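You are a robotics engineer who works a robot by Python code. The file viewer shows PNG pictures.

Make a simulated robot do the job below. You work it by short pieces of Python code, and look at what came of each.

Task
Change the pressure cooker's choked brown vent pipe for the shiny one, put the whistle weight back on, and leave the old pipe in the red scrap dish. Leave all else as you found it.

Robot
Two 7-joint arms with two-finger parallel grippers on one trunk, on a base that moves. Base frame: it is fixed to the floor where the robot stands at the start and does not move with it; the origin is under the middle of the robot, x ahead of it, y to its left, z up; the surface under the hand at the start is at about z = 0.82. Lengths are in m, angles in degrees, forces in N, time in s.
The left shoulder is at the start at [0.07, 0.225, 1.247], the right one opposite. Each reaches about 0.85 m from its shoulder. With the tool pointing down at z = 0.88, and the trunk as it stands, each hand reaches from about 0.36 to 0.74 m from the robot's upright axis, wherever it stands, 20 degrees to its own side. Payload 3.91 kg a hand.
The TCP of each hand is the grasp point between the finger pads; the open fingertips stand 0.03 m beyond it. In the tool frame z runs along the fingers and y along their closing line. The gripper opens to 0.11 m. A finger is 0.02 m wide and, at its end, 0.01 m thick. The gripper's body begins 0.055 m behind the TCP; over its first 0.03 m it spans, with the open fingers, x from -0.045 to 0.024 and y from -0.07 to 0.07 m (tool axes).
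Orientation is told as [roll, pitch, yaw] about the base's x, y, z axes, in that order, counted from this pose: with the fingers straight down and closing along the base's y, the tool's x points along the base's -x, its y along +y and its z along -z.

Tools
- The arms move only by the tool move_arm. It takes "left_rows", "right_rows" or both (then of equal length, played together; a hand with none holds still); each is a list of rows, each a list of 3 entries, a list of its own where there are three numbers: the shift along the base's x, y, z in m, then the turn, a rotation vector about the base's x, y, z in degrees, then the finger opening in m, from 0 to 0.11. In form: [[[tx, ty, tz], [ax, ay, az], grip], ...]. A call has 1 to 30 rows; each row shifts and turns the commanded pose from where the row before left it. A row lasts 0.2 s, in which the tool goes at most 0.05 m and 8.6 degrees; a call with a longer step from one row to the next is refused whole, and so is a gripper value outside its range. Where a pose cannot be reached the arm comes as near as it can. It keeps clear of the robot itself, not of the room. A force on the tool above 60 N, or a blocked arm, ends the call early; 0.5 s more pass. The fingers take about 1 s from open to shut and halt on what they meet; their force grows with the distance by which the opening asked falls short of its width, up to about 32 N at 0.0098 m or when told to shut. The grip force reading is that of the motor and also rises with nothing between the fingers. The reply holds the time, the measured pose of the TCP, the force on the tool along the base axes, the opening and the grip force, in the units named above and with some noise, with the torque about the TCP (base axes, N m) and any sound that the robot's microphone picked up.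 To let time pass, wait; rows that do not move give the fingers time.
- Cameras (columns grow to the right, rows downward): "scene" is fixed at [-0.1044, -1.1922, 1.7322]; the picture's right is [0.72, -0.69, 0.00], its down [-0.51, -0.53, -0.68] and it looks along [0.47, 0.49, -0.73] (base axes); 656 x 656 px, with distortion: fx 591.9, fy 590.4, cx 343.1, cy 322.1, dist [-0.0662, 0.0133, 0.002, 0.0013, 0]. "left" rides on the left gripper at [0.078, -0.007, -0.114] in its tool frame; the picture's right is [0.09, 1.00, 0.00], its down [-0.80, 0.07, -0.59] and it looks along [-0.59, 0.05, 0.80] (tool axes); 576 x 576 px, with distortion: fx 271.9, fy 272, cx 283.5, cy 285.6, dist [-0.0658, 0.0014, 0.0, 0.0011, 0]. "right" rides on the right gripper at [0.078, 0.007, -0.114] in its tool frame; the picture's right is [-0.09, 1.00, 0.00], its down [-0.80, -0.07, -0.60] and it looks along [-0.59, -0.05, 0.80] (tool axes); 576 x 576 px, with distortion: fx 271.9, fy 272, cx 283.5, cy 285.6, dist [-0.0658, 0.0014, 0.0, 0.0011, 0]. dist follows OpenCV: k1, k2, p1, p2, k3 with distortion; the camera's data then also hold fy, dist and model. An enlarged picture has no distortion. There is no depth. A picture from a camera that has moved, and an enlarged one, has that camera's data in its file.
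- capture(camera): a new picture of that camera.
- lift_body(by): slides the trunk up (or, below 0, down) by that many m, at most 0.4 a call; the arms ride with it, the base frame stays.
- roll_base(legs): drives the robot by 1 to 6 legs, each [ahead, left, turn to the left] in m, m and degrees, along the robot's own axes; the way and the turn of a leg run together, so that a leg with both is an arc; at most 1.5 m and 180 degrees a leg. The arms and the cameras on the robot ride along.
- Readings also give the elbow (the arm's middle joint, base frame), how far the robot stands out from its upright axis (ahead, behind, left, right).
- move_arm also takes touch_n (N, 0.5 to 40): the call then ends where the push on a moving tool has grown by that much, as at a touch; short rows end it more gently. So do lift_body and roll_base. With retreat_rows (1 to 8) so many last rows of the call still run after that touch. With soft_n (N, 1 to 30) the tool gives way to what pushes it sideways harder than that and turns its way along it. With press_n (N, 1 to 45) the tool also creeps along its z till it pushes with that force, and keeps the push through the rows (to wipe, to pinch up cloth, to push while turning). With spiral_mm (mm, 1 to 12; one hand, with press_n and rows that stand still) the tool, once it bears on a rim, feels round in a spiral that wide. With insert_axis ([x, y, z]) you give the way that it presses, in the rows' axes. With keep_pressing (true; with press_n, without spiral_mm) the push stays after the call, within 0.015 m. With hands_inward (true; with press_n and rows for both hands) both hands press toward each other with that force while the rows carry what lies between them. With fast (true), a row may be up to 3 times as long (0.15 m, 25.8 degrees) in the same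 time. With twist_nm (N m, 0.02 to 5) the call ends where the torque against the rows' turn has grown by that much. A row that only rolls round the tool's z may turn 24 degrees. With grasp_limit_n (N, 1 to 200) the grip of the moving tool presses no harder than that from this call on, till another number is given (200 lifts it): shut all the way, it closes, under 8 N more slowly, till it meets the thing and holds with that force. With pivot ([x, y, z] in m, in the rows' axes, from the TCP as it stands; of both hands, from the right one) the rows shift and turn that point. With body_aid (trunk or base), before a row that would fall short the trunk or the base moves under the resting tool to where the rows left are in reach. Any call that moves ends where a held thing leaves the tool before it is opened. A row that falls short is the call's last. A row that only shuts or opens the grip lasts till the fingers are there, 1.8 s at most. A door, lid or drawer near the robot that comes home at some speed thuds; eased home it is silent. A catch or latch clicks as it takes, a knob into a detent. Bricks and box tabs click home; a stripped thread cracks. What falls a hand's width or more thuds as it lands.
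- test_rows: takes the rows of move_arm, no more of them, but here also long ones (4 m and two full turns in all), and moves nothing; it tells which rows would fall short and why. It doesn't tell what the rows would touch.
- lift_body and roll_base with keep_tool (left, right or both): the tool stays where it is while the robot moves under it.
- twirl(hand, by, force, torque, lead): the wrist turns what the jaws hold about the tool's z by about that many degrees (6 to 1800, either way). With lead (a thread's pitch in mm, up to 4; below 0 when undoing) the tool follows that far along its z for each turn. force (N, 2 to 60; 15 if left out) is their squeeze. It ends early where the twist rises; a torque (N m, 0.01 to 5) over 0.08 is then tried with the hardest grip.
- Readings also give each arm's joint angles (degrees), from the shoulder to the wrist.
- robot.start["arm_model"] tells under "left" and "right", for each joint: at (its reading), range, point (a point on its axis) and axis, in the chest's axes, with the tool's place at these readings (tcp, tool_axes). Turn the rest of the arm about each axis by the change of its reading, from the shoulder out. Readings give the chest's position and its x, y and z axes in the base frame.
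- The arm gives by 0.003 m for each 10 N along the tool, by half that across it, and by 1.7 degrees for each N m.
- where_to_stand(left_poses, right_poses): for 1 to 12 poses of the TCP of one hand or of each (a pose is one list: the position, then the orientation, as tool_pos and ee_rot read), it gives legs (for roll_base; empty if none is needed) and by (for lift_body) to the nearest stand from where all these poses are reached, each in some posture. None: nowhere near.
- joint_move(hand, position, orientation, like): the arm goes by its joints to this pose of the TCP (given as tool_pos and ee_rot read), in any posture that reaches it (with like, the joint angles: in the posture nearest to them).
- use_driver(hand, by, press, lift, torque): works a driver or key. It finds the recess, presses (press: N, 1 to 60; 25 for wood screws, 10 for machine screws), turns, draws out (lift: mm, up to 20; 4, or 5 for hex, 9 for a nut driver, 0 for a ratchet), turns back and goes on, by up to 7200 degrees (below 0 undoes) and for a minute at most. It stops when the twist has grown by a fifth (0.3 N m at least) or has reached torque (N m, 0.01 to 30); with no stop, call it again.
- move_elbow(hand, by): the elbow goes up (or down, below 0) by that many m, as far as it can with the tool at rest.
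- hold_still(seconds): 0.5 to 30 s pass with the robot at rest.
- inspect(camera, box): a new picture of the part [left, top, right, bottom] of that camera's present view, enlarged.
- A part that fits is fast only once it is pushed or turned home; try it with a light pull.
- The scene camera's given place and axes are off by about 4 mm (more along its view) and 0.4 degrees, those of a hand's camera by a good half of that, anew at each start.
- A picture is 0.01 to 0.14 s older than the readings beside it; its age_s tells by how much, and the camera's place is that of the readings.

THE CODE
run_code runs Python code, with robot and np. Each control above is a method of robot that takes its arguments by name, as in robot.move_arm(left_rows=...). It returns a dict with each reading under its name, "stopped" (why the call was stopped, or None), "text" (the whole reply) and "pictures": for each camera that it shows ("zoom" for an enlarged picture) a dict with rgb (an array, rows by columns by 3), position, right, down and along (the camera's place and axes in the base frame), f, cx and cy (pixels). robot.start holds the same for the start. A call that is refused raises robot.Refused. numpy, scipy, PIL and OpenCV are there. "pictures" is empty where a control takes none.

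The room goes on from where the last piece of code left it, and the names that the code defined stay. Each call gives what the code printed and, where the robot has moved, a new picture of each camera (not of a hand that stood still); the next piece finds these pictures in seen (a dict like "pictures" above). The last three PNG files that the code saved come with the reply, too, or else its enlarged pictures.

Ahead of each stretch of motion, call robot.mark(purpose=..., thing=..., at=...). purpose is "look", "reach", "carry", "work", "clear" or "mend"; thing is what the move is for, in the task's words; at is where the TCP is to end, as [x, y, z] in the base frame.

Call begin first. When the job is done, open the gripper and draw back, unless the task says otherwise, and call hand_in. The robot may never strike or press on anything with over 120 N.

Request:
begin()

```text
The code runs in /workdir/runs/start0.
t: 0.0
left_tool_pos: [0.5115, 0.0258, 1.1797]
left_ee_rot: [0.2, 0.1, -0.1]
left_ft_force: [0.6, -0.7, 0.7]
left_wrist_torque: [0.0, -0.02, 0.02]
left_opening: 0.1104
left_grasp_force: 0.1
left_joint angles: [130.6, 7.1, -113.6, 77.0, -83.7, 42.8, 153.7]
left_elbow: [0.3026, 0.2438, 1.4353]
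right_tool_pos: [0.3774, -0.4842, 1.1288]
right_ee_rot: [0.2, 0.0, 0.0]
right_ft_force: [-0.1, -0.1, -0.1]
right_wrist_torque: [0.0, 0.04, 0.04]
right_opening: 0.1101
right_grasp_force: 0.1
right_joint angles: [3.3, 120.9, -1.5, 103.7, -84.0, 30.3, 104.1]
right_elbow: [0.0825, -0.4817, 1.3997]
trunk travel left (down, up): [-0.742, 0.198]
robot x, y, heading: [0.0009, 0.0027, -0.0]
stands out: [0.563, 0.265, 0.316, 0.558]
chest position: [0.0052, -0.0033, 1.2476]
chest axes: [[1.0, 0.0, -0.0036], [0.0, 1.0, 0.002], [0.0036, -0.002, 1.0]]
at 0 s; pictures: scene, right, left
```

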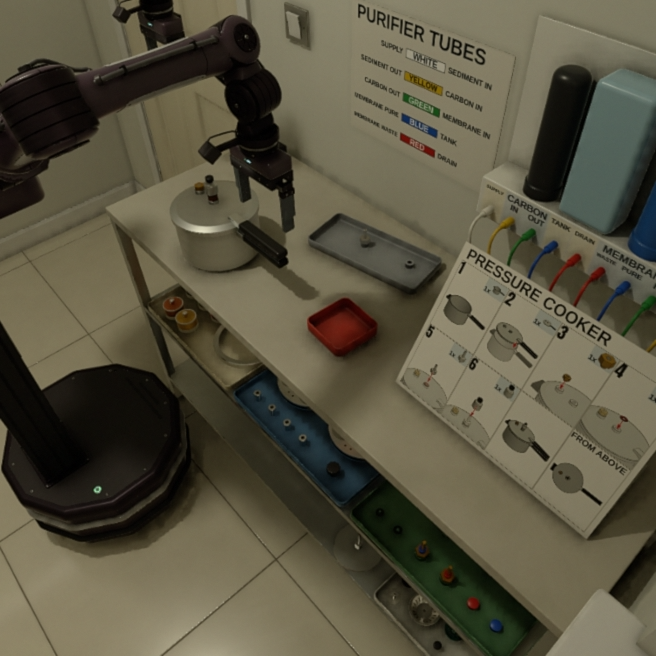

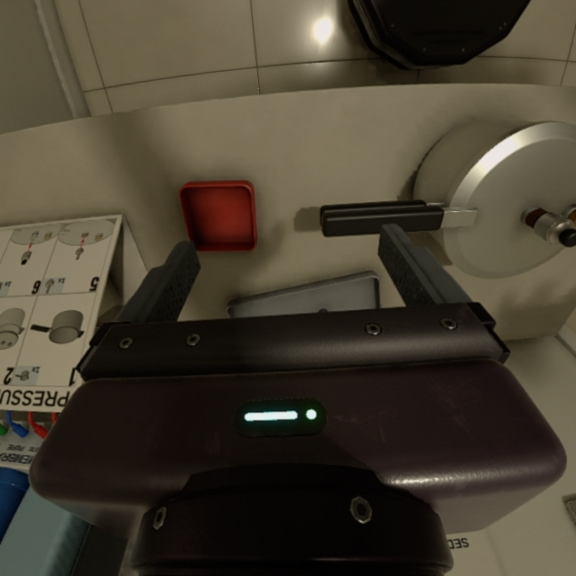

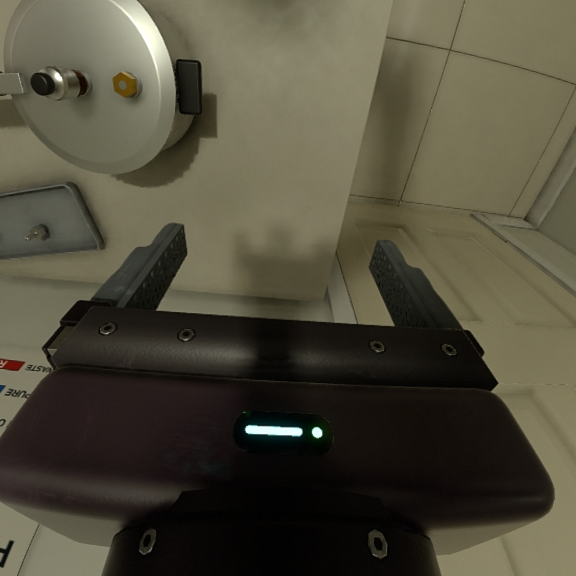

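```python
from PIL import Image
import cv2
def sv(p,name):
    Image.fromarray(p['rgb']).save(name)
def zoom(cam,box,name=None):
    r=robot.inspect(camera=cam,box=box)
    p=r['pictures']['zoom']
    if name: sv(p,name)
    return p
z1=zoom('scene',[390,240,656,540],'a.png')
z2=zoom('scene',[160,160,300,300],'b.png')
z3=zoom('scene',[300,190,450,340],'c.png')
print({k:v for k,v in z1.items() if k!='rgb'}, z1['rgb'].shape)
print(robot.start.keys())
print(robot.start['arm_model'])
```

```text
{'position': array([-0.1044, -1.1922,  1.7322]), 'right': array([ 0.7227, -0.6911,  0.    ]), 'down': array([-0.5054, -0.5285, -0.6821]), 'along': array([ 0.4714,  0.493 , -0.7312]), 'f': 1263.1, 'cx': -63.7, 'cy': 179.7, 'age_s': 0.05} (656, 656, 3)
dict_keys(['stopped', 'text', 't', 'left_tool_pos', 'left_ee_rot', 'left_ft_force', 'left_wrist_torque', 'left_opening', 'left_grasp_force', 'left_joint angles', 'left_elbow', 'right_tool_pos', 'right_ee_rot', 'right_ft_force', 'right_wrist_torque', 'right_opening', 'right_grasp_force', 'right_joint angles', 'right_elbow', 'trunk travel left (down, up)', 'robot x, y, heading', 'stands out', 'chest position', 'chest axes', 'pictures', 'arm_model'])
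{'left': {'at': [130.6, 7.11, -113.59, 77.02, -83.66, 42.81, 153.74], 'range': [[-66.0, 170.0], [-23.0, 147.0], [-147.0, 147.0], [2.0, 144.0], [-84.0, 84.0], [-115.0, 115.0], [-172.0, 172.0]], 'point': [[0.0655, 0.1575, 0.0001], [0.0655, 0.2275, 0.0], [0.1331, 0.2388, 0.0583], [0.2978, 0.2469, 0.1899], [0.4554, 0.0087, 0.182], [0.5015, 0.0311, 0.1272], [0.5018, 0.0309, 0.0722]], 'axis': [[0.0, -1.0, 0.002], [-0.6535, 0.0015, 0.757], [-0.7511, -0.1251, -0.6482], [0.5614, 0.3956, -0.7269], [-0.6539, -0.3262, -0.6826], [-0.4421, 0.8969, -0.0051], [-0.0061, 0.0027, 1.0]], 'slides': [False, False, False, False, False, False, False], 'tcp': [0.5026, 0.0306, -0.0628], 'tool_axes': [[-1.0, 0.0004, -0.0061], [0.0004, 1.0, -0.0027], [0.0061, -0.0027, -1.0]]}, 'right': {'at': [3.29, 120.89, -1.52, 103.69, -84.02, 30.32, 104.06], 'range': [[-66.0, 170.0], [-23.0, 147.0], [-147.0, 147.0], [2.0, 144.0], [-84.0, 84.0], [-115.0, 115.0], [-172.0, 172.0]], 'point': [[0.0655, -0.1525, 0.0007], [0.0655, -0.2225, 0.0009], [0.0627, -0.2996, 0.0472], [0.0761, -0.4799, 0.1559], [0.359, -0.4426, 0.142], [0.3686, -0.4795, 0.0774], [0.3689, -0.4796, 0.0224]], 'axis': [[0.0, -1.0, 0.002], [-0.9981, -0.0001, -0.061], [-0.0313, -0.8571, 0.5141], [-0.0259, 0.5149, 0.8569], [0.2061, -0.836, 0.5086], [0.9702, 0.2424, 0.0053], [0.0062, -0.003, -1.0]], 'slides': [False, False, False, False, False, False, False], 'tcp': [0.3698, -0.48, -0.1126], 'tool_axes': [[-1.0, 0.0006, -0.0062], [0.0006, 1.0, -0.003], [0.0062, -0.003, -1.0]]}}
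at 0 s; pictures: a.png, b.png, c.png
```

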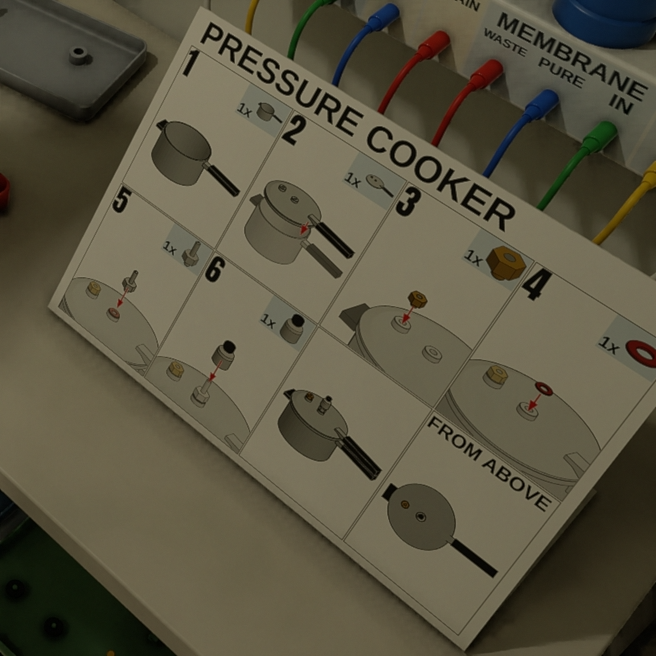

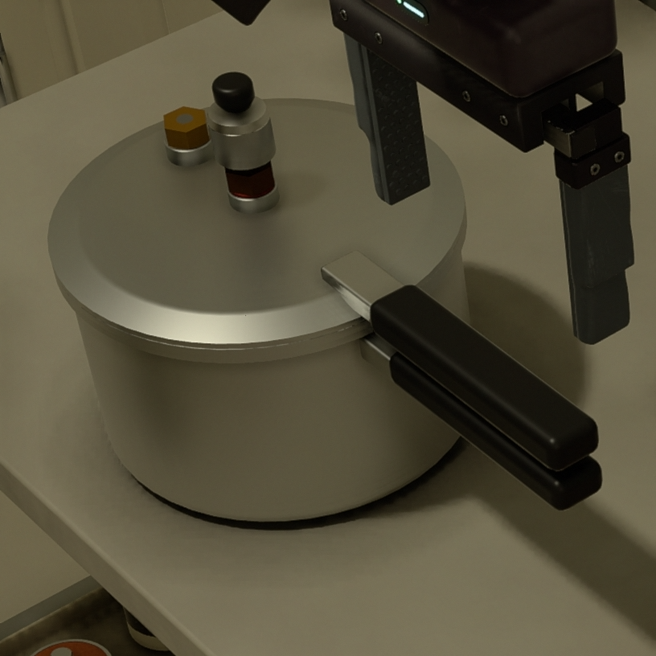

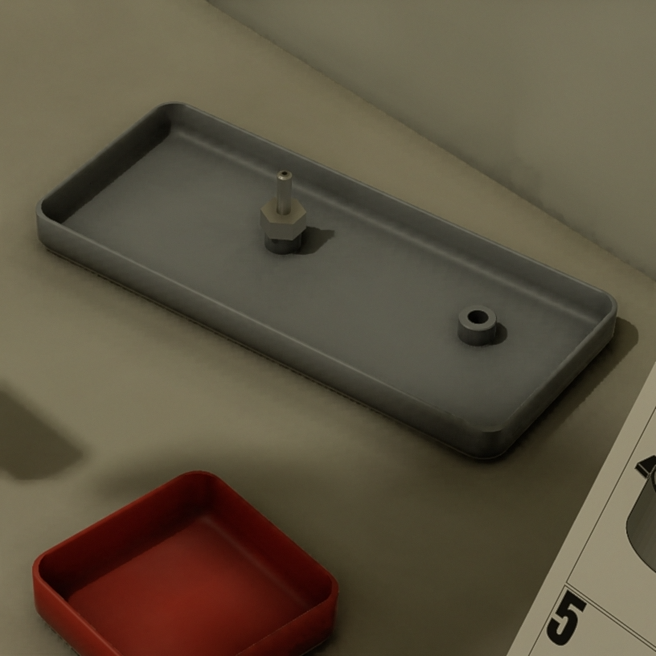

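```python
z1=zoom('scene',[395,330,525,460],'a.png')
z2=zoom('scene',[180,165,240,225],'b.png')
z3=zoom('scene',[550,350,656,470],'c.png')
```

```text
at 0 s; pictures: a.png, b.png, c.png
```

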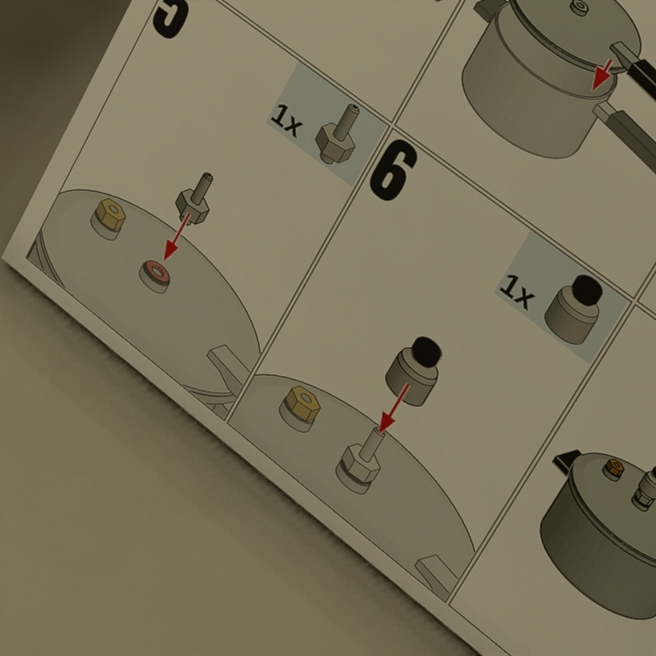

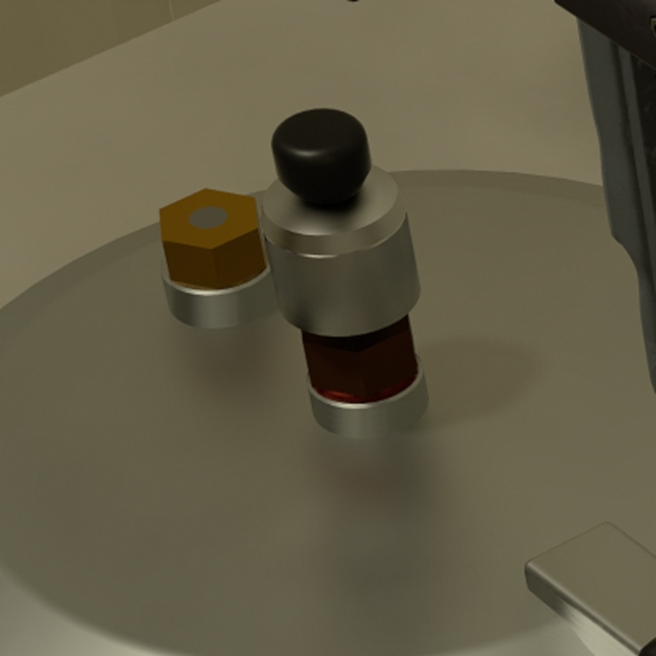

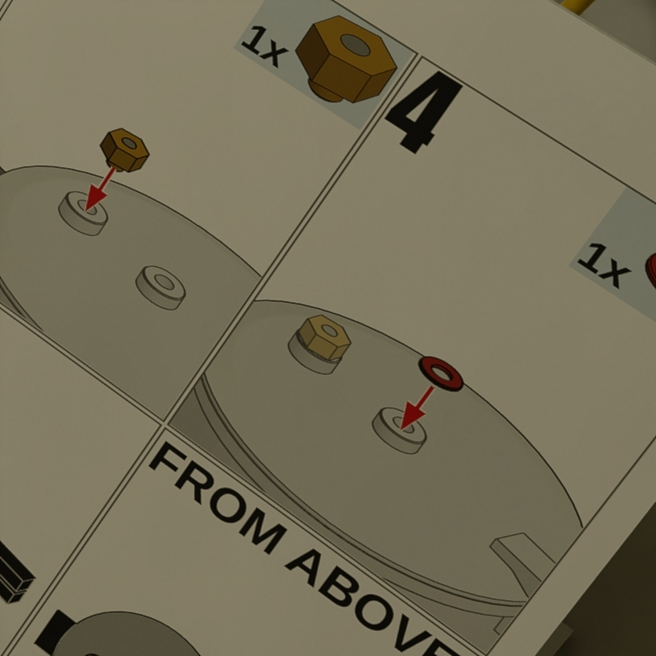

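```python
zl1=zoom('left',[20,25,150,145],'a.png')
zl2=zoom('left',[0,170,110,280],'b.png')
zr1=zoom('right',[480,180,576,276],'c.png')
for z in (zl1,zl2,zr1): print({k:v for k,v in z.items() if k!='rgb'})
for c in ('scene','left','right'): print({k:v for k,v in robot.start['pictures'][c].items() if k!='rgb'})
```

```text
{'position': array([0.4356, 0.0189, 1.2941]), 'right': array([-0.0872,  0.9962,  0.0012]), 'down': array([0.8015, 0.0695, 0.5939]), 'along': array([ 0.5916,  0.0527, -0.8045]), 'f': 871.0, 'cx': 1020.4, 'cy': 1024.5, 'age_s': 0.033}
{'position': array([0.4356, 0.0189, 1.2941]), 'right': array([-0.0872,  0.9962,  0.0012]), 'down': array([0.8015, 0.0695, 0.5939]), 'along': array([ 0.5916,  0.0527, -0.8045]), 'f': 1138.3, 'cx': 1325.1, 'cy': 569.7, 'age_s': 0.033}
{'position': array([ 0.3003, -0.478 ,  1.2459]), 'right': array([0.0881, 0.9961, 0.001 ]), 'down': array([ 0.8011, -0.0715,  0.5942]), 'along': array([ 0.592 , -0.0515, -0.8043]), 'f': 1296.5, 'cx': -970.1, 'cy': 590.9, 'age_s': 0.019}
{'position': array([-0.1044, -1.1922,  1.7322]), 'right': array([ 0.7227, -0.6911,  0.    ]), 'down': array([-0.5054, -0.5285, -0.6821]), 'along': array([ 0.4714,  0.493 , -0.7312]), 'f': 591.9, 'cx': 343.1, 'cy': 322.1, 'fy': 590.4, 'dist': array([-0.0662,  0.0133,  0.002 ,  0.0013,  0.    ]), 'model': 'radial', 'age_s': 0.05}
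{'position': array([0.4356, 0.0189, 1.2941]), 'right': array([-0.0872,  0.9962,  0.0012]), 'down': array([0.8015, 0.0695, 0.5939]), 'along': array([ 0.5916,  0.0527, -0.8045]), 'f': 271.9, 'cx': 283.5, 'cy': 285.6, 'fy': 272.0, 'dist': array([-0.0658,  0.0014,  0.    ,  0.0011,  0.    ]), 'model': 'radial', 'age_s': 0.033}
{'position': array([ 0.3003, -0.478 ,  1.2459]), 'right': array([0.0881, 0.9961, 0.001 ]), 'down': array([ 0.8011, -0.0715,  0.5942]), 'along': array([ 0.592 , -0.0515, -0.8043]), 'f': 271.9, 'cx': 283.5, 'cy': 285.6, 'fy': 272.0, 'dist': array([-0.0658,  0.0014,  0.    ,  0.0011,  0.    ]), 'model': 'radial', 'age_s': 0.019}
at 0 s; pictures: a.png, b.png, c.png
```

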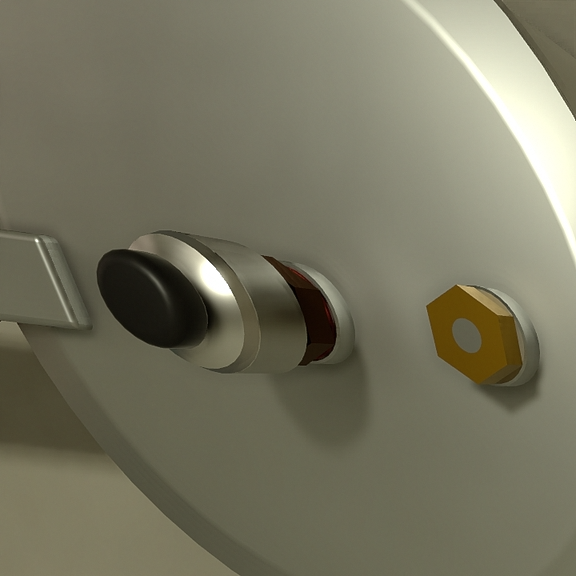

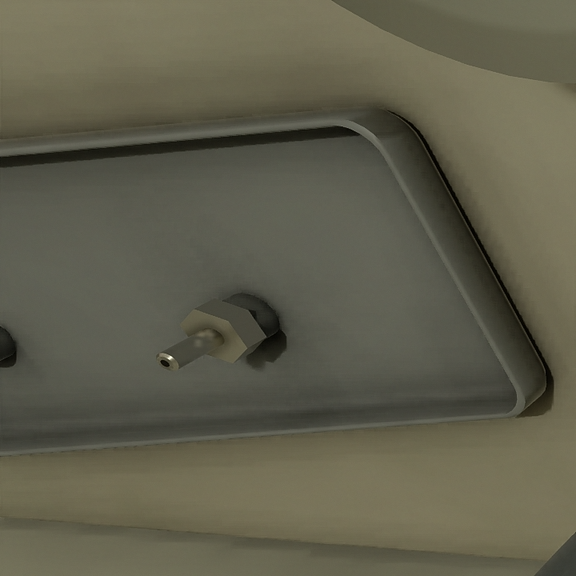

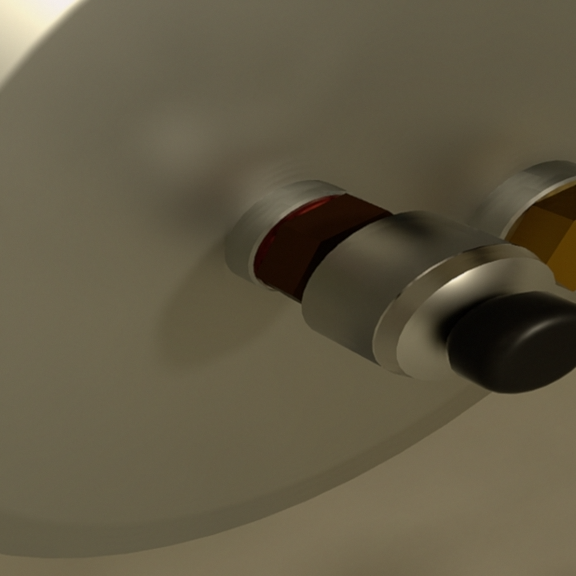

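```python
def ray(p,u,v):
    if 'dist' in p and p['dist'] is not None:
        K=np.array([[p['f'],0,p['cx']],[0,p.get('fy',p['f']),p['cy']],[0,0,1]])
        xy=cv2.undistortPointsIter(np.array([[[u,v]]],float),K,np.array(p['dist'],float),None,None,(3,100,1e-9))[0,0]
        x,y=xy
    else:
        x=(u-p['cx'])/p['f']; y=(v-p['cy'])/p['f']
    d=x*np.array(p['right'])+y*np.array(p['down'])+np.array(p['along'])
    return np.array(p['position'],float), d/np.linalg.norm(d)
def proj(p,X):
    X=np.atleast_2d(np.array(X,float))-np.array(p['position'])
    x=X@np.array(p['right']); y=X@np.array(p['down']); z=X@np.array(p['along'])
    x=x/z;y=y/z
    if 'dist' in p and p['dist'] is not None:
        k1,k2,p1,p2,k3=p['dist']; r2=x*x+y*y
        k=1+k1*r2+k2*r2*r2+k3*r2**3
        x,y=x*k+2*p1*x*y+p2*(r2+2*x*x), y*k+p1*(r2+2*y*y)+2*p2*x*y
    return np.c_[p['f']*x+p['cx'],p.get('fy',p['f'])*y+p['cy']]
def tri(*obs):
    A=np.zeros((3,3));b=np.zeros(3);R=[]
    for p,u,v in obs:
        o,d=ray(p,u,v); M=np.eye(3)-np.outer(d,d);A+=M;b+=M@o;R.append((o,d,M))
    X=np.linalg.solve(A,b)
    return X.round(4),[round(float(np.linalg.norm(M@(X-o))),4) for o,d,M in R]
def onz(p,u,v,z):
    o,d=ray(p,u,v); return (o+d*(z-o[2])/d[2]).round(4)
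zs_c=z2
print('brass top',tri((zs_c,208,217),(zl1,466,332)))
print('knob top',tri((zs_c,320,134),(zl1,137,295),(zr1,540,352)))
zs_t=zoom('scene',[340,215,430,285],'a.png')
zs_d=zoom('scene',[295,285,390,365],'b.png')
zr_d=zoom('right',[160,160,280,280],'c.png')
```

```text
brass top (array([ 0.4413, -0.1433,  0.9717]), [0.0034, 0.0034])
knob top (array([ 0.4395, -0.1979,  1.0178]), [0.0047, 0.0023, 0.0024])
at 0 s; pictures: a.png, b.png, c.png
```

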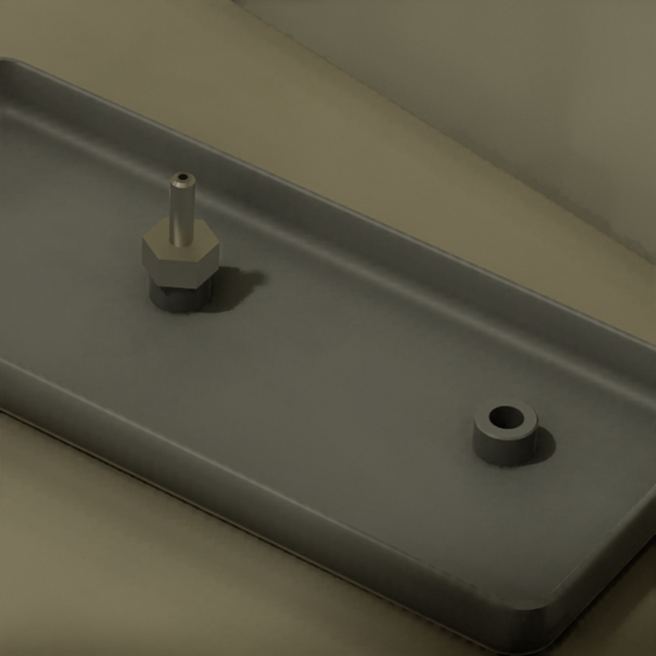

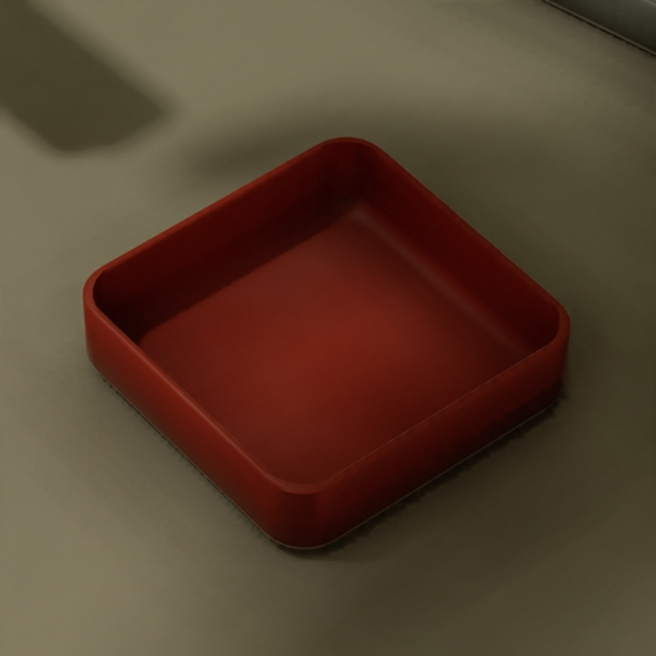

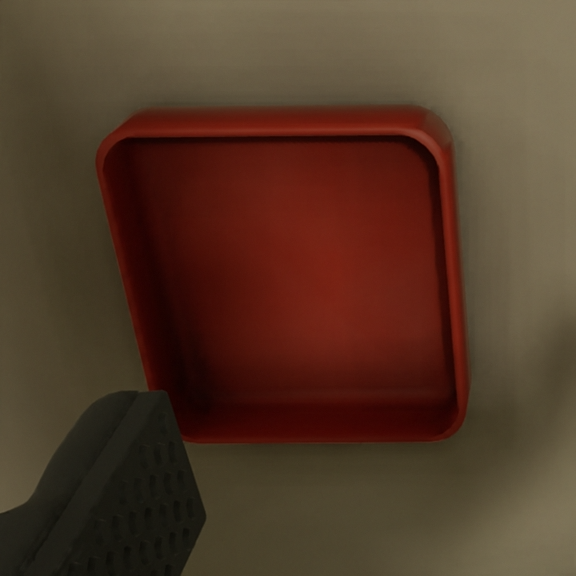

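```python
print('new tip',tri((zs_t,183,177),(zl2,164,362)))
print('new hex top',tri((zs_t,181,241),(zl2,213,336)))
for z in (0.83,0.835,0.84): print('socket',onz(zs_t,506,417,z))
print('dish rim corners')
print(tri((zs_d,88,290),(zr_d,440,140)))
print(tri((zs_d,347,139),(zr_d,457,432)))
print(tri((zs_d,298,489),(zr_d,106,143)))
print('dish centre', onz(zs_d,328,314,0.85), onz(zr_d,288,290,0.85))
# boss
print('boss top',tri((zs_c,367,375),(zl1,313,315),(zr1,303,240)))
print('weight shoulder',tri((zs_c,331,200),(zl1,187,301),(zr1,476,319)))
print(tri((zl1,187,301),(zr1,476,319)),tri((zl1,137,295),(zr1,540,352)))
o=zs_c['position']
for X,px in (([0.44,-0.198,0.99],146),([0.44,-0.198,1.015],98),([0.44,-0.198,0.96],117),([0.44,-0.198,0.965],108)):
    print(px/zs_c['f']*((np.array(X)-o)@zs_c['along']))
print(zs_c['f'],zs_t['f'])
zh=zoom('right',[300,150,500,280],'a.png')
zz=zoom('scene',[140,270,400,530],'b.png')
zz=zoom('scene',[330,470,540,656],'c.png')
```

```text
new tip (array([ 0.6869, -0.4347,  0.8724]), [0.0042, 0.0042])
new hex top (array([ 0.687 , -0.4349,  0.8467]), [0.0039, 0.0039])
socket [ 0.7192 -0.5526  0.83  ]
socket [ 0.7147 -0.5561  0.835 ]
socket [ 0.7101 -0.5597  0.84  ]
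dish rim corners
(array([ 0.4175, -0.5366,  0.843 ]), [0.0034, 0.0034])
(array([ 0.518 , -0.5458,  0.8448]), [0.002, 0.002])
(array([ 0.4077, -0.6392,  0.8466]), [0.0028, 0.0028])
dish centre [ 0.4618 -0.5983  0.85  ] [ 0.4557 -0.5919  0.85  ]
boss top (array([ 0.4408, -0.195 ,  0.9574]), [0.0052, 0.003, 0.0022])
weight shoulder (array([ 0.4395, -0.1973,  1.0026]), [0.0046, 0.0021, 0.0025])
(array([ 0.4375, -0.1961,  1.0025]), [0.0002, 0.0002]) (array([ 0.4374, -0.1969,  1.0172]), [0.0001, 0.0001])
0.029842631433779822
0.019747382927795834
0.024321819418245225
0.022388320393120394
6308.5 4297.8
at 0 s; pictures: a.png, b.png, c.png
```

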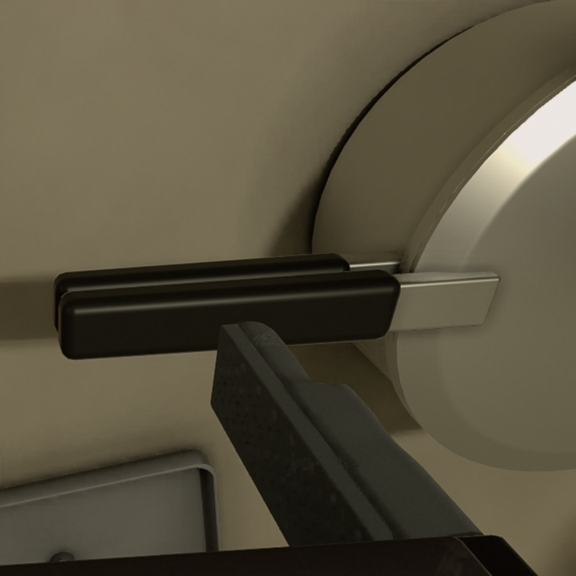

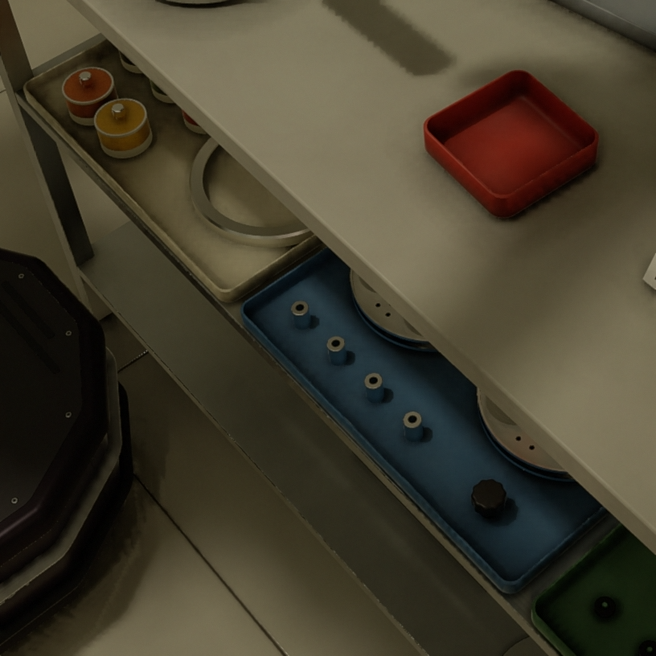

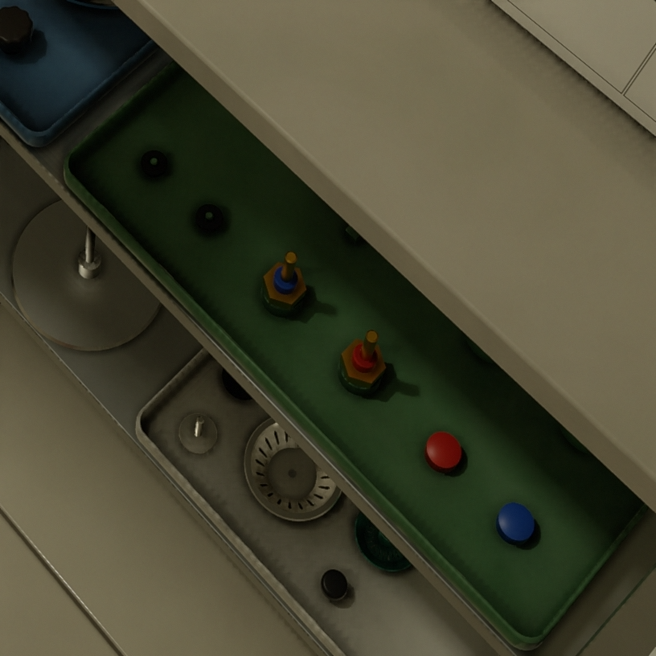

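```python
S=robot.start['pictures']
print('edge',[onz(S['right'],u,v,0.82) for u,v in ((90,117),(258,94),(420,84),(560,86))])
print('edge scene',[onz(S['scene'],u,v,0.82) for u,v in ((106,209),(330,420),(553,630),(290,155))])
print('wall line',[onz(S['scene'],u,v,0.82) for u,v in ((380,219),(440,255))])
r=robot.where_to_stand(right_poses=[[0.4375,-0.196,0.99,0,0,0],[0.458,-0.592,0.865,0,0,0],[0.685,-0.432,0.868,0,0,0],[0.685,-0.432,0.93,0,0,0]],left_poses=[[0.4375,-0.196,1.01,0,0,0],[0.4375,-0.196,1.07,0,0,0]])
print(r['text'])
r=robot.where_to_stand(right_poses=[[0.4375,-0.196,0.99,0,0,0],[0.458,-0.592,0.865,0,0,0],[0.685,-0.432,0.868,0,0,0],[0.685,-0.432,0.93,0,0,0]])
print(r['text'])
r=robot.where_to_stand(right_poses=[[0.685,-0.432,0.868,0,0,0]])
print(r['text'])
print(robot.test_rows(left_rows=[[[0.4375-0.5115,-0.196-0.0258,-0.09],[0,0,0],0.06],[[0,0,-0.08],[0,0,0],0.06]])['text'])
print(robot.test_rows(right_rows=[[[0.685-0.3774,-0.432+0.4842,-0.19],[0,0,0],0.06],[[0,0,-0.07],[0,0,0],0.06]])['text'])
```

```text
edge [array([ 0.2975, -0.7497,  0.82  ]), array([ 0.2997, -0.5113,  0.82  ]), array([ 0.3034, -0.2991,  0.82  ]), array([ 0.3072, -0.0967,  0.82  ])]
edge scene [array([0.3162, 0.1452, 0.82  ]), array([ 0.2969, -0.7378,  0.82  ]), array([ 0.2823, -1.2244,  0.82  ]), array([0.8308, 0.0084, 0.82  ])]
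wall line [array([ 0.7979, -0.3833,  0.82  ]), array([ 0.7997, -0.5781,  0.82  ])]
legs: [[0.0, -0.225, 0.0], [0.0, 0.0, 15.0]]
by: 0.0
legs: [[0.0, -0.15, 0.0], [0.0, 0.0, 30.0]]
by: -0.1
legs: [[0.0, -0.15, 0.0], [0.0, 0.0, 30.0]]
by: -0.1
left hand would fall short: row 1, 2 (row 1: the arm would meet the robot's body; short by 0.063 m and 0.0 degrees; no clear posture reaches the last pose from here; it does with the base -0.071 m ahead and -0.071 to the left; it does with the tool turned by [-15.0, 0.0, 0.0] degrees about the base axes; with body_aid the robot looks for a place from which the rows are in reach)
right hand would fall short: row 1, 2 (row 1: joint 1, 2 at its end (1 is at the shoulder); short by 0.1 m and 0.0 degrees; the last pose is in reach with the trunk moved by -0.05 m; with body_aid the robot looks for a place from which the rows are in reach)
at 0 s; pictures: scene
```

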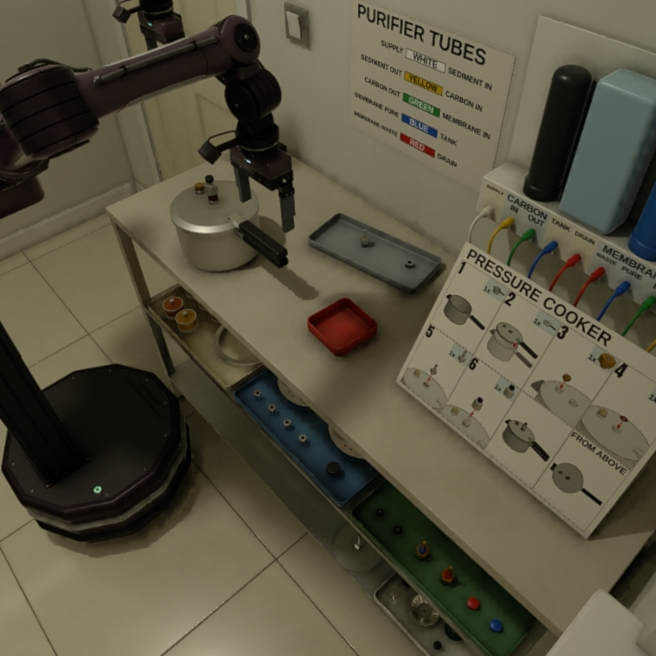

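```python
from scipy.spatial.transform import Rotation as Rot
def rel(P,bx,by,h,dz=0):
    R=Rot.from_euler('z',-h,degrees=True).as_matrix()
    return R@(np.array(P)-[bx,by,dz])
def mk(start,pts,yaws=None):
    rows=[];p=np.array(start);y0=0
    for i,q in enumerate(pts):
        y=0 if yaws is None else yaws[i]
        rows.append([[float(a) for a in np.array(q)-p],[0,0,float(y-y0)],0.05]);p=np.array(q);y0=y
    return rows
Lp=robot.start['left_tool_pos'];Rp=robot.start['right_tool_pos']
Rpts=[[0.4375,-0.196,1.07],[0.4375,-0.196,0.99],[0.4375,-0.196,1.05],[0.458,-0.592,1.0],[0.458,-0.592,0.865],[0.458,-0.592,0.93],[0.685,-0.432,0.93],[0.685,-0.432,0.868],[0.685,-0.432,0.94],[0.56,-0.3,1.04],[0.4375,-0.196,1.04],[0.4375,-0.196,0.99]]
Lpts=[[0.4375,-0.196,1.08],[0.4375,-0.196,1.01],[0.4375,-0.196,1.08],[0.45,0.05,1.08]]
for st in ((0,-0.225,0,0),(0,-0.225,15,0),(0,-0.2,10,0),(0,-0.15,0,0)):
    print(st)
    print(robot.test_rows(right_rows=mk(Rp,[rel(p,*st) for p in Rpts]))['text'])
    print(robot.test_rows(left_rows=mk(Lp,[rel(p,*st) for p in Lpts]))['text'])
print('card',onz(S['scene'],398,381,0.82),onz(S['scene'],587,537,0.82), tri((S['scene'],467,243),(S['right'],62,412)))
```

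```text
(0, -0.225, 0, 0)
right hand would fall short: row 1, 2, 3, 4, 7, 8, 9, 10, 11, 12 (row 1: joint 2, 5 at its end (1 is at the shoulder); short by 0.141 m and 0.0 degrees; another posture of the arm reaches the last pose; with body_aid the robot looks for a place from which the rows are in reach)
every row is in reach
(0, -0.225, 15, 0)
right hand would fall short: row 1, 2, 3 (row 1: joint 1, 2, 5 at its end (1 is at the shoulder); short by 0.025 m and 0.0 degrees; another posture of the arm reaches the last pose; with body_aid the robot looks for a place from which the rows are in reach)
left hand would fall short: row 1, 2, 3 (row 1: joint 5, 7 at its end (1 is at the shoulder); short by 0.029 m and 0.0 degrees; another posture of the arm reaches the last pose; with body_aid the robot looks for a place from which the rows are in reach)
(0, -0.2, 10, 0)
right hand would fall short: row 1, 2, 3, 7, 8, 9, 10, 11, 12 (row 1: joint 2, 5 at its end (1 is at the shoulder); short by 0.04 m and 0.0 degrees; another posture of the arm reaches the last pose; with body_aid the robot looks for a place from which the rows are in reach)
left hand would fall short: row 1, 2, 3 (row 1: joint 5, 7 at its end (1 is at the shoulder); short by 0.025 m and 0.0 degrees; another posture of the arm reaches the last pose; with body_aid the robot looks for a place from which the rows are in reach)
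(0, -0.15, 0, 0)
right hand would fall short: row 1, 2, 3, 4, 7, 8, 9, 10, 11, 12 (row 1: joint 2, 5 at its end (1 is at the shoulder); short by 0.065 m and 1.0 degrees; another posture of the arm reaches the last pose; with body_aid the robot looks for a place from which the rows are in reach)
left hand would fall short: row 1, 2, 3 (row 1: joint 5, 7 at its end (1 is at the shoulder); short by 0.013 m and 0.0 degrees; another posture of the arm reaches the last pose; with body_aid the robot looks for a place from which the rows are in reach)
card [ 0.4526 -0.7629  0.82  ] [ 0.4404 -1.1845  0.82  ] (array([ 0.5849, -0.7739,  1.0907]), [0.003, 0.003])
at 0 s; pictures: scene
```

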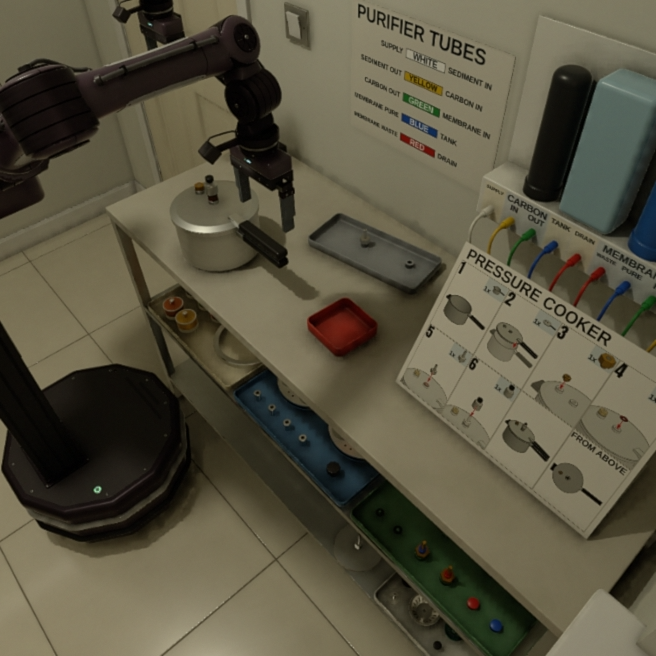

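```python
AM=robot.start['arm_model']
from scipy.optimize import least_squares, minimize
def rodr(a,t):
    K=np.array([[0,-a[2],a[1]],[a[2],0,-a[0]],[-a[1],a[0],0]])
    return np.eye(3)+np.sin(t)*K+(1-np.cos(t))*K@K
_M={h:(np.array(AM[h]['at']),np.array(AM[h]['point']),np.array([np.array(a)/np.linalg.norm(a) for a in AM[h]['axis']]),np.array(AM[h]['tcp']),np.array(AM[h]['tool_axes']).T,np.array(AM[h]['range'])) for h in AM}
def fk(h,q,full=False):
    at,pt,ax,tcp,T,rg=_M[h]
    R=np.eye(3);t=np.zeros(3);P=[];A=[]
    for i in range(7):
        P.append(R@pt[i]+t);A.append(R@ax[i])
        Ri=rodr(ax[i],np.radians(q[i]-at[i])); ti=pt[i]-Ri@pt[i]
        t=R@ti+t;R=R@Ri
    if full: return R@tcp+t,R@T,np.array(P),np.array(A)
    return R@tcp+t,R@T
T0=np.diag([-1.,1,-1])
def ik(h,p,Rd,q0,it=60,lim=True):
    rg=_M[h][5];q=np.array(q0,float)
    for k in range(it):
        x,R,P,A=fk(h,q,True)
        e=np.r_[p-x,0.3*Rot.from_matrix(Rd@R.T).as_rotvec()]
        if np.linalg.norm(e)<2e-5: break
        J=np.r_[np.cross(A,x-P).T,0.3*A.T]
        dq=J.T@np.linalg.solve(J@J.T+1e-5*np.eye(6),e)
        m=np.abs(dq).max()
        if m>0.4:dq*=0.4/m
        q=q+np.degrees(dq)
        if lim:q[:6]=np.clip(q[:6],rg[:6,0],rg[:6,1])
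    return q,np.linalg.norm(e)
def margin(h,q):
    rg=_M[h][5];return np.minimum(q-rg[:,0],rg[:,1]-q)[:6].min()
CH=np.array([0.0072,-0.004,1.2425])
rng=np.random.default_rng(0)
def sols(h,p,yaw=0,n=60):
    rg=_M[h][5];out=[]
    Rd=Rot.from_euler('z',yaw,degrees=True).as_matrix()@T0
    for i in range(n):
        q,e=ik(h,np.array(p)-CH,Rd,rng.uniform(rg[:,0],rg[:,1]))
        if e<1e-4:
            q[6]=(q[6]+180)%360-180
            out.append(q)
    out.sort(key=lambda q:q[2])
    return out
np.set_printoptions(suppress=True,precision=4,linewidth=160)
for nm,p in (('cook0',[0.4375,-0.196,0.99]),('cook',rel([0.4375,-0.196,0.99],0,-0.225,10)),('new',rel([0.685,-0.432,0.868],0,-0.225,10)),('dish',rel([0.458,-0.592,0.865],0,-0.225,10))):
    print(nm,p)
    last=None
    for q in sols('right',p):
        if last is None or np.abs(q-last).max()>12:
            print(q.round(0),round(margin('right',q)),(fk('right',q,True)[2][3]+CH).round(2));last=q
```

```text
cook0 [0.4375, -0.196, 0.99]
[ 132.   34. -142.  116.  -53.   20.  163.] 5 [ 0.27 -0.38  1.41]
[ 123.   41. -129.  115.  -65.   16.  159.] 18 [ 0.28 -0.41  1.36]
[ 105.   47. -106.  113.  -81.    7.  154.] 3 [ 0.28 -0.43  1.29]
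[-47. 147.  36. 117. -51.  21. 164.] 0 [ 0.27 -0.38  1.41]
[-58. 139.  51. 115. -66.  15. 159.] 8 [ 0.28 -0.41  1.36]
cook [ 0.4359 -0.0474  0.99  ]
[ 139.   -2. -147.  110.  -22.   31. -165.] 0 [ 0.28 -0.2   1.46]
[ 129.    9. -134.  109.  -44.   26. -175.] 13 [ 0.31 -0.26  1.42]
[ 99.  22. -98. 102. -83.   7. 170.] 1 [ 0.36 -0.32  1.29]
new [ 0.6386 -0.3228  0.868 ]
[  95.   19. -147.   46.  -47.   39.  130.] 0 [ 0.36 -0.32  1.25]
[  87.   21. -125.   35.  -66.   27.  111.] 18 [ 0.36 -0.32  1.22]
[  82.   20. -108.   26.  -74.   15.  100.] 10 [ 0.36 -0.31  1.2 ]
[ 77.  17. -72.  12. -80. -16.  82.] 4 [ 0.36 -0.3   1.18]
[ 74.  18. -55.  13. -80. -31.  77.] 4 [ 0.35 -0.31  1.17]
[ 64.  19. -18.  21. -77. -65.  67.] 7 [ 0.34 -0.32  1.13]
[ 47.   5.  -1.  47.  46. -95. -49.] 20 [ 0.3  -0.25  1.05]
[ 54.   2.   3.  35.  65. -88. -69.] 19 [ 0.33 -0.24  1.08]
[ 54.  15.   5.  32. -69. -85.  53.] 15 [ 0.32 -0.31  1.09]
[ 41.   6.   6.  55.   7. -97. -16.] 18 [ 0.28 -0.26  1.03]
[ 56.   1.   6.  32.  69. -85. -73.] 15 [ 0.33 -0.23  1.09]
[ 52.  14.   9.  36. -65. -89.  49.] 19 [ 0.32 -0.3   1.08]
[ 42.   7.  12.  53. -25. -97.  11.] 18 [ 0.29 -0.27  1.04]
[ 47.  10.  14.  46. -48. -95.  32.] 20 [ 0.3  -0.28  1.06]
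[  81.    0.  102.   21.   77.    8. -113.] 7 [ 0.37 -0.25  1.19]
[  88.   -1.  128.   36.   64.   29. -132.] 19 [ 0.37 -0.23  1.22]
[  96.    0.  147.   47.   45.   40. -151.] 0 [ 0.37 -0.24  1.26]
dish [ 0.3873 -0.441   0.865 ]
[ 119.   77. -147.  103.  -61.    0.  112.] 0 [ 0.15 -0.52  1.27]
[  86.   82. -108.  101.  -69.   -5.  109.] 15 [ 0.13 -0.52  1.23]
[ 72.  82. -92. 101. -71.  -6. 108.] 13 [ 0.13 -0.52  1.22]
[ 60.  82. -79. 101. -73.  -7. 107.] 11 [ 0.13 -0.52  1.22]
[ 46.  81. -63. 100. -75.  -9. 106.] 9 [ 0.12 -0.52  1.21]
[ 24.  78. -37.  99. -80. -13. 104.] 4 [ 0.12 -0.52  1.18]
[ 14.  74. -23.  98. -84. -16. 103.] 0 [ 0.11 -0.51  1.16]
[-49. 147. -17. 108.  -7.  16. 142.] 0 [ 0.27 -0.39  1.39]
[-49. 110.  16. 104. -53.   5. 117.] 17 [ 0.17 -0.51  1.3 ]
[  -2.   14.   20.  106.   37. -113.  -55.] 2 [ 0.08 -0.31  0.95]
[   4.   -1.   38.  108.   -9. -111.  -29.] 4 [ 0.11 -0.24  0.95]
[-66. 101.  40. 102. -63.  -1. 111.] 0 [ 0.14 -0.52  1.26]
[  74.  -17.   94.   98.   84.  -16. -171.] 0 [ 0.35 -0.16  1.16]
[  86.  -14.  108.  101.   72.   -7. -176.] 9 [ 0.37 -0.17  1.22]
[ 99.  -9. 122. 103.  58.   2. 178.] 14 [ 0.37 -0.2   1.28]
[112.   1. 137. 106.  40.  10. 168.] 10 [ 0.36 -0.25  1.34]
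[120.  12. 147. 107.  23.  14. 159.] 0 [ 0.33 -0.3   1.38]
at 0 s; pictures: none, as the robot has not moved
```

```python
def best(h,p):
    out=[]
    for q3 in (-145,-135,-125,-115,-100):
        for q1 in (90,120):
            q,e=ik(h,np.array(p)-CH,T0,[q1,15,q3,80,-55,25,150])
            if e<1e-4: out.append((margin(h,q),q))
    if not out: return None
    m,q=max(out,key=lambda a:a[0]);return round(m),q.round(0)
for st in ((0,-0.225,0,0),(0,-0.225,8,0),(0,-0.225,15,0),(0,-0.26,8,0),(0,-0.28,12,0),(0,-0.2,0,0)):
    print(st)
    for h,nm,p in (('left','w',[0.4375,-0.196,1.01]),('left','w up',[0.4375,-0.196,1.07]),('right','c',[0.4375,-0.196,0.99]),('right','c up',[0.4375,-0.196,1.06]),('right','n',[0.685,-0.432,0.866]),('right','d',[0.458,-0.592,0.86])):
        print('  ',h,nm,best(h,rel(p,*st)))
print([onz(S['right'],420,68,z) for z in (0.05,0.15,0.25)],[onz(S['scene'],190,455,z) for z in (0.05,0.15,0.25)])
```

```text
(0, -0.225, 0, 0)
   left w (24, array([ 123.,   13., -123.,  105.,  -58.,   25.,  181.]))
   left w up (22, array([ 130.,   14., -120.,  105.,  -62.,   33.,  179.]))
   right c (25, array([ 118.,    2., -120.,   97.,  -58.,   25.,  184.]))
   right c up (22, array([ 126.,    4., -116.,   97.,  -62.,   33.,  183.]))
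   right n None
   right d (20, array([  96.,   62., -121.,   95.,  -64.,    1.,  122.]))
(0, -0.225, 8, 0)
   left w (24, array([ 120.,    3., -119.,   97.,  -60.,   27.,  184.]))
   left w up (21, array([ 127.,    4., -116.,   97.,  -63.,   34.,  183.]))
   right c (24, array([ 118.,   13., -121.,  104.,  -60.,   21.,  179.]))
   right c up (23, array([ 129.,   14., -120.,  106.,  -61.,   31.,  180.]))
   right n (15, array([  88.,   15., -132.,   32.,  -62.,   34.,  116.]))
   right d (19, array([  97.,   77., -122.,  100.,  -65.,   -2.,  112.]))
(0, -0.225, 15, 0)
   left w (18, array([ 117.,   -5., -114.,   89.,  -64.,   27.,  185.]))
   left w up (18, array([ 126.,   -5., -113.,   89.,  -64.,   36.,  185.]))
   right c (23, array([ 120.,   23., -123.,  111.,  -61.,   18.,  175.]))
   right c up (23, array([ 132.,   22., -124.,  113.,  -60.,   30.,  176.]))
   right n (19, array([  91.,   32., -128.,   48.,  -62.,   25.,  112.]))
   right d (17, array([  98.,   90., -121.,  104.,  -67.,   -5.,  102.]))
(0, -0.26, 8, 0)
   left w (25, array([ 122.,    8., -121.,  101.,  -59.,   26.,  182.]))
   left w up (22, array([ 129.,    9., -118.,  101.,  -62.,   34.,  180.]))
   right c (25, array([ 119.,    6., -122.,  100.,  -58.,   24.,  182.]))
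   right c up (22, array([ 127.,    8., -118.,  100.,  -62.,   32.,  181.]))
   right n (14, array([  87.,   11., -133.,   31.,  -62.,   35.,  119.]))
   right d (19, array([  97.,   73., -122.,  103.,  -65.,   -3.,  119.]))
(0, -0.28, 12, 0)
   left w (25, array([ 121.,    6., -121.,   99.,  -59.,   27.,  182.]))
   left w up (22, array([ 128.,    7., -118.,   99.,  -62.,   34.,  180.]))
   right c (25, array([ 119.,    8., -122.,  100.,  -57.,   24.,  181.]))
   right c up (23, array([ 127.,   10., -119.,  101.,  -61.,   32.,  180.]))
   right n (18, array([  90.,   19., -129.,   40.,  -62.,   29.,  119.]))
   right d (18, array([  97.,   78., -122.,  107.,  -66.,   -5.,  117.]))
(0, -0.2, 0, 0)
   left w (25, array([ 122.,    9., -121.,  102.,  -59.,   26.,  182.]))
   left w up (22, array([ 129.,   10., -118.,  102.,  -62.,   33.,  181.]))
   right c (26, array([ 119.,    6., -121.,  100.,  -58.,   24.,  183.]))
   right c up (22, array([ 127.,    8., -118.,  101.,  -62.,   32.,  182.]))
   right n None
   right d (20, array([  96.,   64., -122.,   92.,  -64.,    2.,  118.]))
[array([0.2586, 0.0169, 0.05  ]), array([ 0.2621, -0.0245,  0.15  ]), array([ 0.2655, -0.0658,  0.25  ])] [array([ 0.2155, -0.141 ,  0.05  ]), array([ 0.1965, -0.2035,  0.15  ]), array([ 0.1775, -0.266 ,  0.25  ])]
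at 0 s; pictures: none, as the robot has not moved
```

```python
robot.mark(purpose='reach',thing='whistle weight',at=[0.4375,-0.196,1.01])
r=robot.roll_base(legs=[[-0.031,-0.2585,13]])
print(r['text']);last=r
```

```text
t: 2.7
left_tool_pos: [0.4896, -0.1156, 1.1799]
left_ee_rot: [0.0, 0.1, 13.5]
left_ft_force: [-0.1, -0.5, 0.2]
left_wrist_torque: [0.02, -0.02, -0.02]
left_opening: 0.1104
left_grasp_force: 0.0
left_joint angles: [130.6, 7.0, -113.6, 76.9, -83.7, 42.9, 153.6]
left_elbow: [0.2386, 0.0488, 1.437]
right_tool_pos: [0.4799, -0.6425, 1.1297]
right_ee_rot: [0.0, 0.2, 13.4]
right_ft_force: [0.0, 0.1, 0.3]
right_wrist_torque: [0.01, -0.01, 0.04]
right_opening: 0.1101
right_grasp_force: 0.0
right_joint angles: [3.2, 120.9, -1.4, 103.7, -84.0, 30.4, 104.1]
right_elbow: [0.1913, -0.7104, 1.4017]
trunk travel left (down, up): [-0.742, 0.198]
robot x, y, heading: [-0.0016, -0.2594, 13.3]
stands out: [0.563, 0.265, 0.315, 0.558]
chest position: [0.0031, -0.2613, 1.2471]
chest axes: [[0.9726, 0.2326, -0.0035], [-0.2326, 0.9726, 0.0024], [0.004, -0.0015, 1.0]]
at 3 s; pictures: scene, right, left
```

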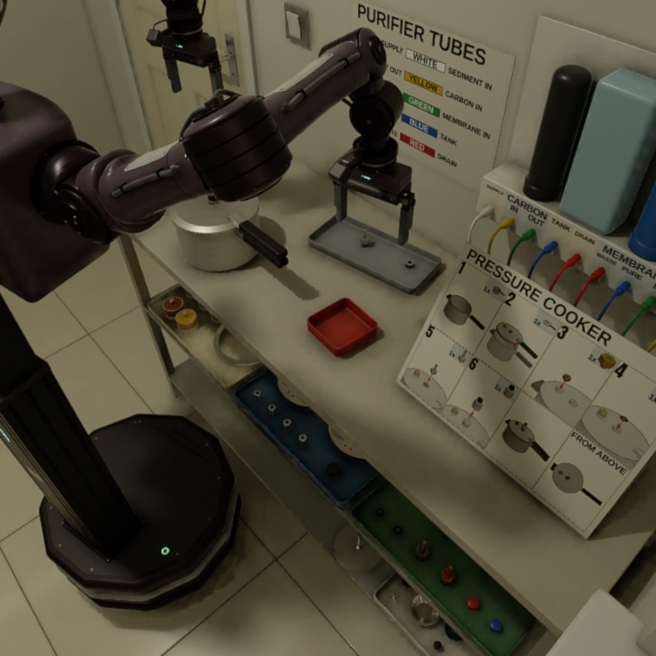

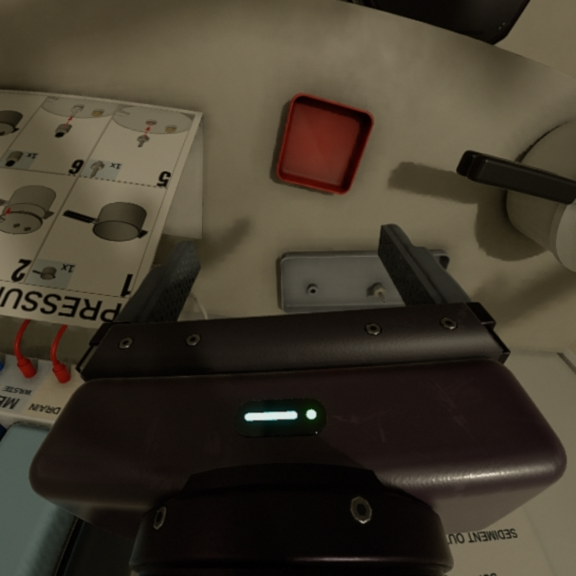

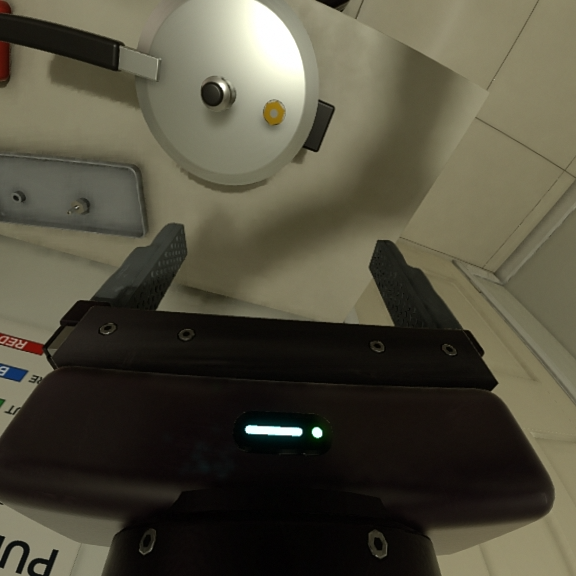

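```python
S1=seen
zl3=zoom('left',[185,45,300,160],'a.png')
zl4=zoom('left',[0,150,110,260],'b.png')
zr4=zoom('right',[296,240,396,340],'c.png')
print(proj(zl3,[[0.4375,-0.196,1.0175],[0.4375,-0.196,1.0025],[0.4375,-0.196,0.975]]))
for z in (zl3,zl4,zr4): print({k:v for k,v in z.items() if k!='rgb'})
```

```text
[[165.1698 266.4523]
 [181.3727 265.933 ]
 [207.1254 265.1076]]
{'position': array([ 0.4174, -0.1408,  1.2934]), 'right': array([-0.3178,  0.9481,  0.0021]), 'down': array([0.7642, 0.2549, 0.5925]), 'along': array([ 0.5613,  0.1898, -0.8056]), 'f': 1197.8, 'cx': 483.6, 'cy': 1137.3, 'age_s': 0.042}
{'position': array([ 0.4174, -0.1408,  1.2934]), 'right': array([-0.3178,  0.9481,  0.0021]), 'down': array([0.7642, 0.2549, 0.5925]), 'along': array([ 0.5613,  0.1898, -0.8056]), 'f': 1119.2, 'cx': 1312.9, 'cy': 655.6, 'age_s': 0.042}
{'position': array([ 0.402 , -0.654 ,  1.2442]), 'right': array([-0.1456,  0.9894,  0.0023]), 'down': array([0.7971, 0.1159, 0.5925]), 'along': array([ 0.586 ,  0.0881, -0.8055]), 'f': 1543.8, 'cx': -71.1, 'cy': 262.7, 'age_s': 0.028}
at 3 s; pictures: a.png, b.png, c.png
```

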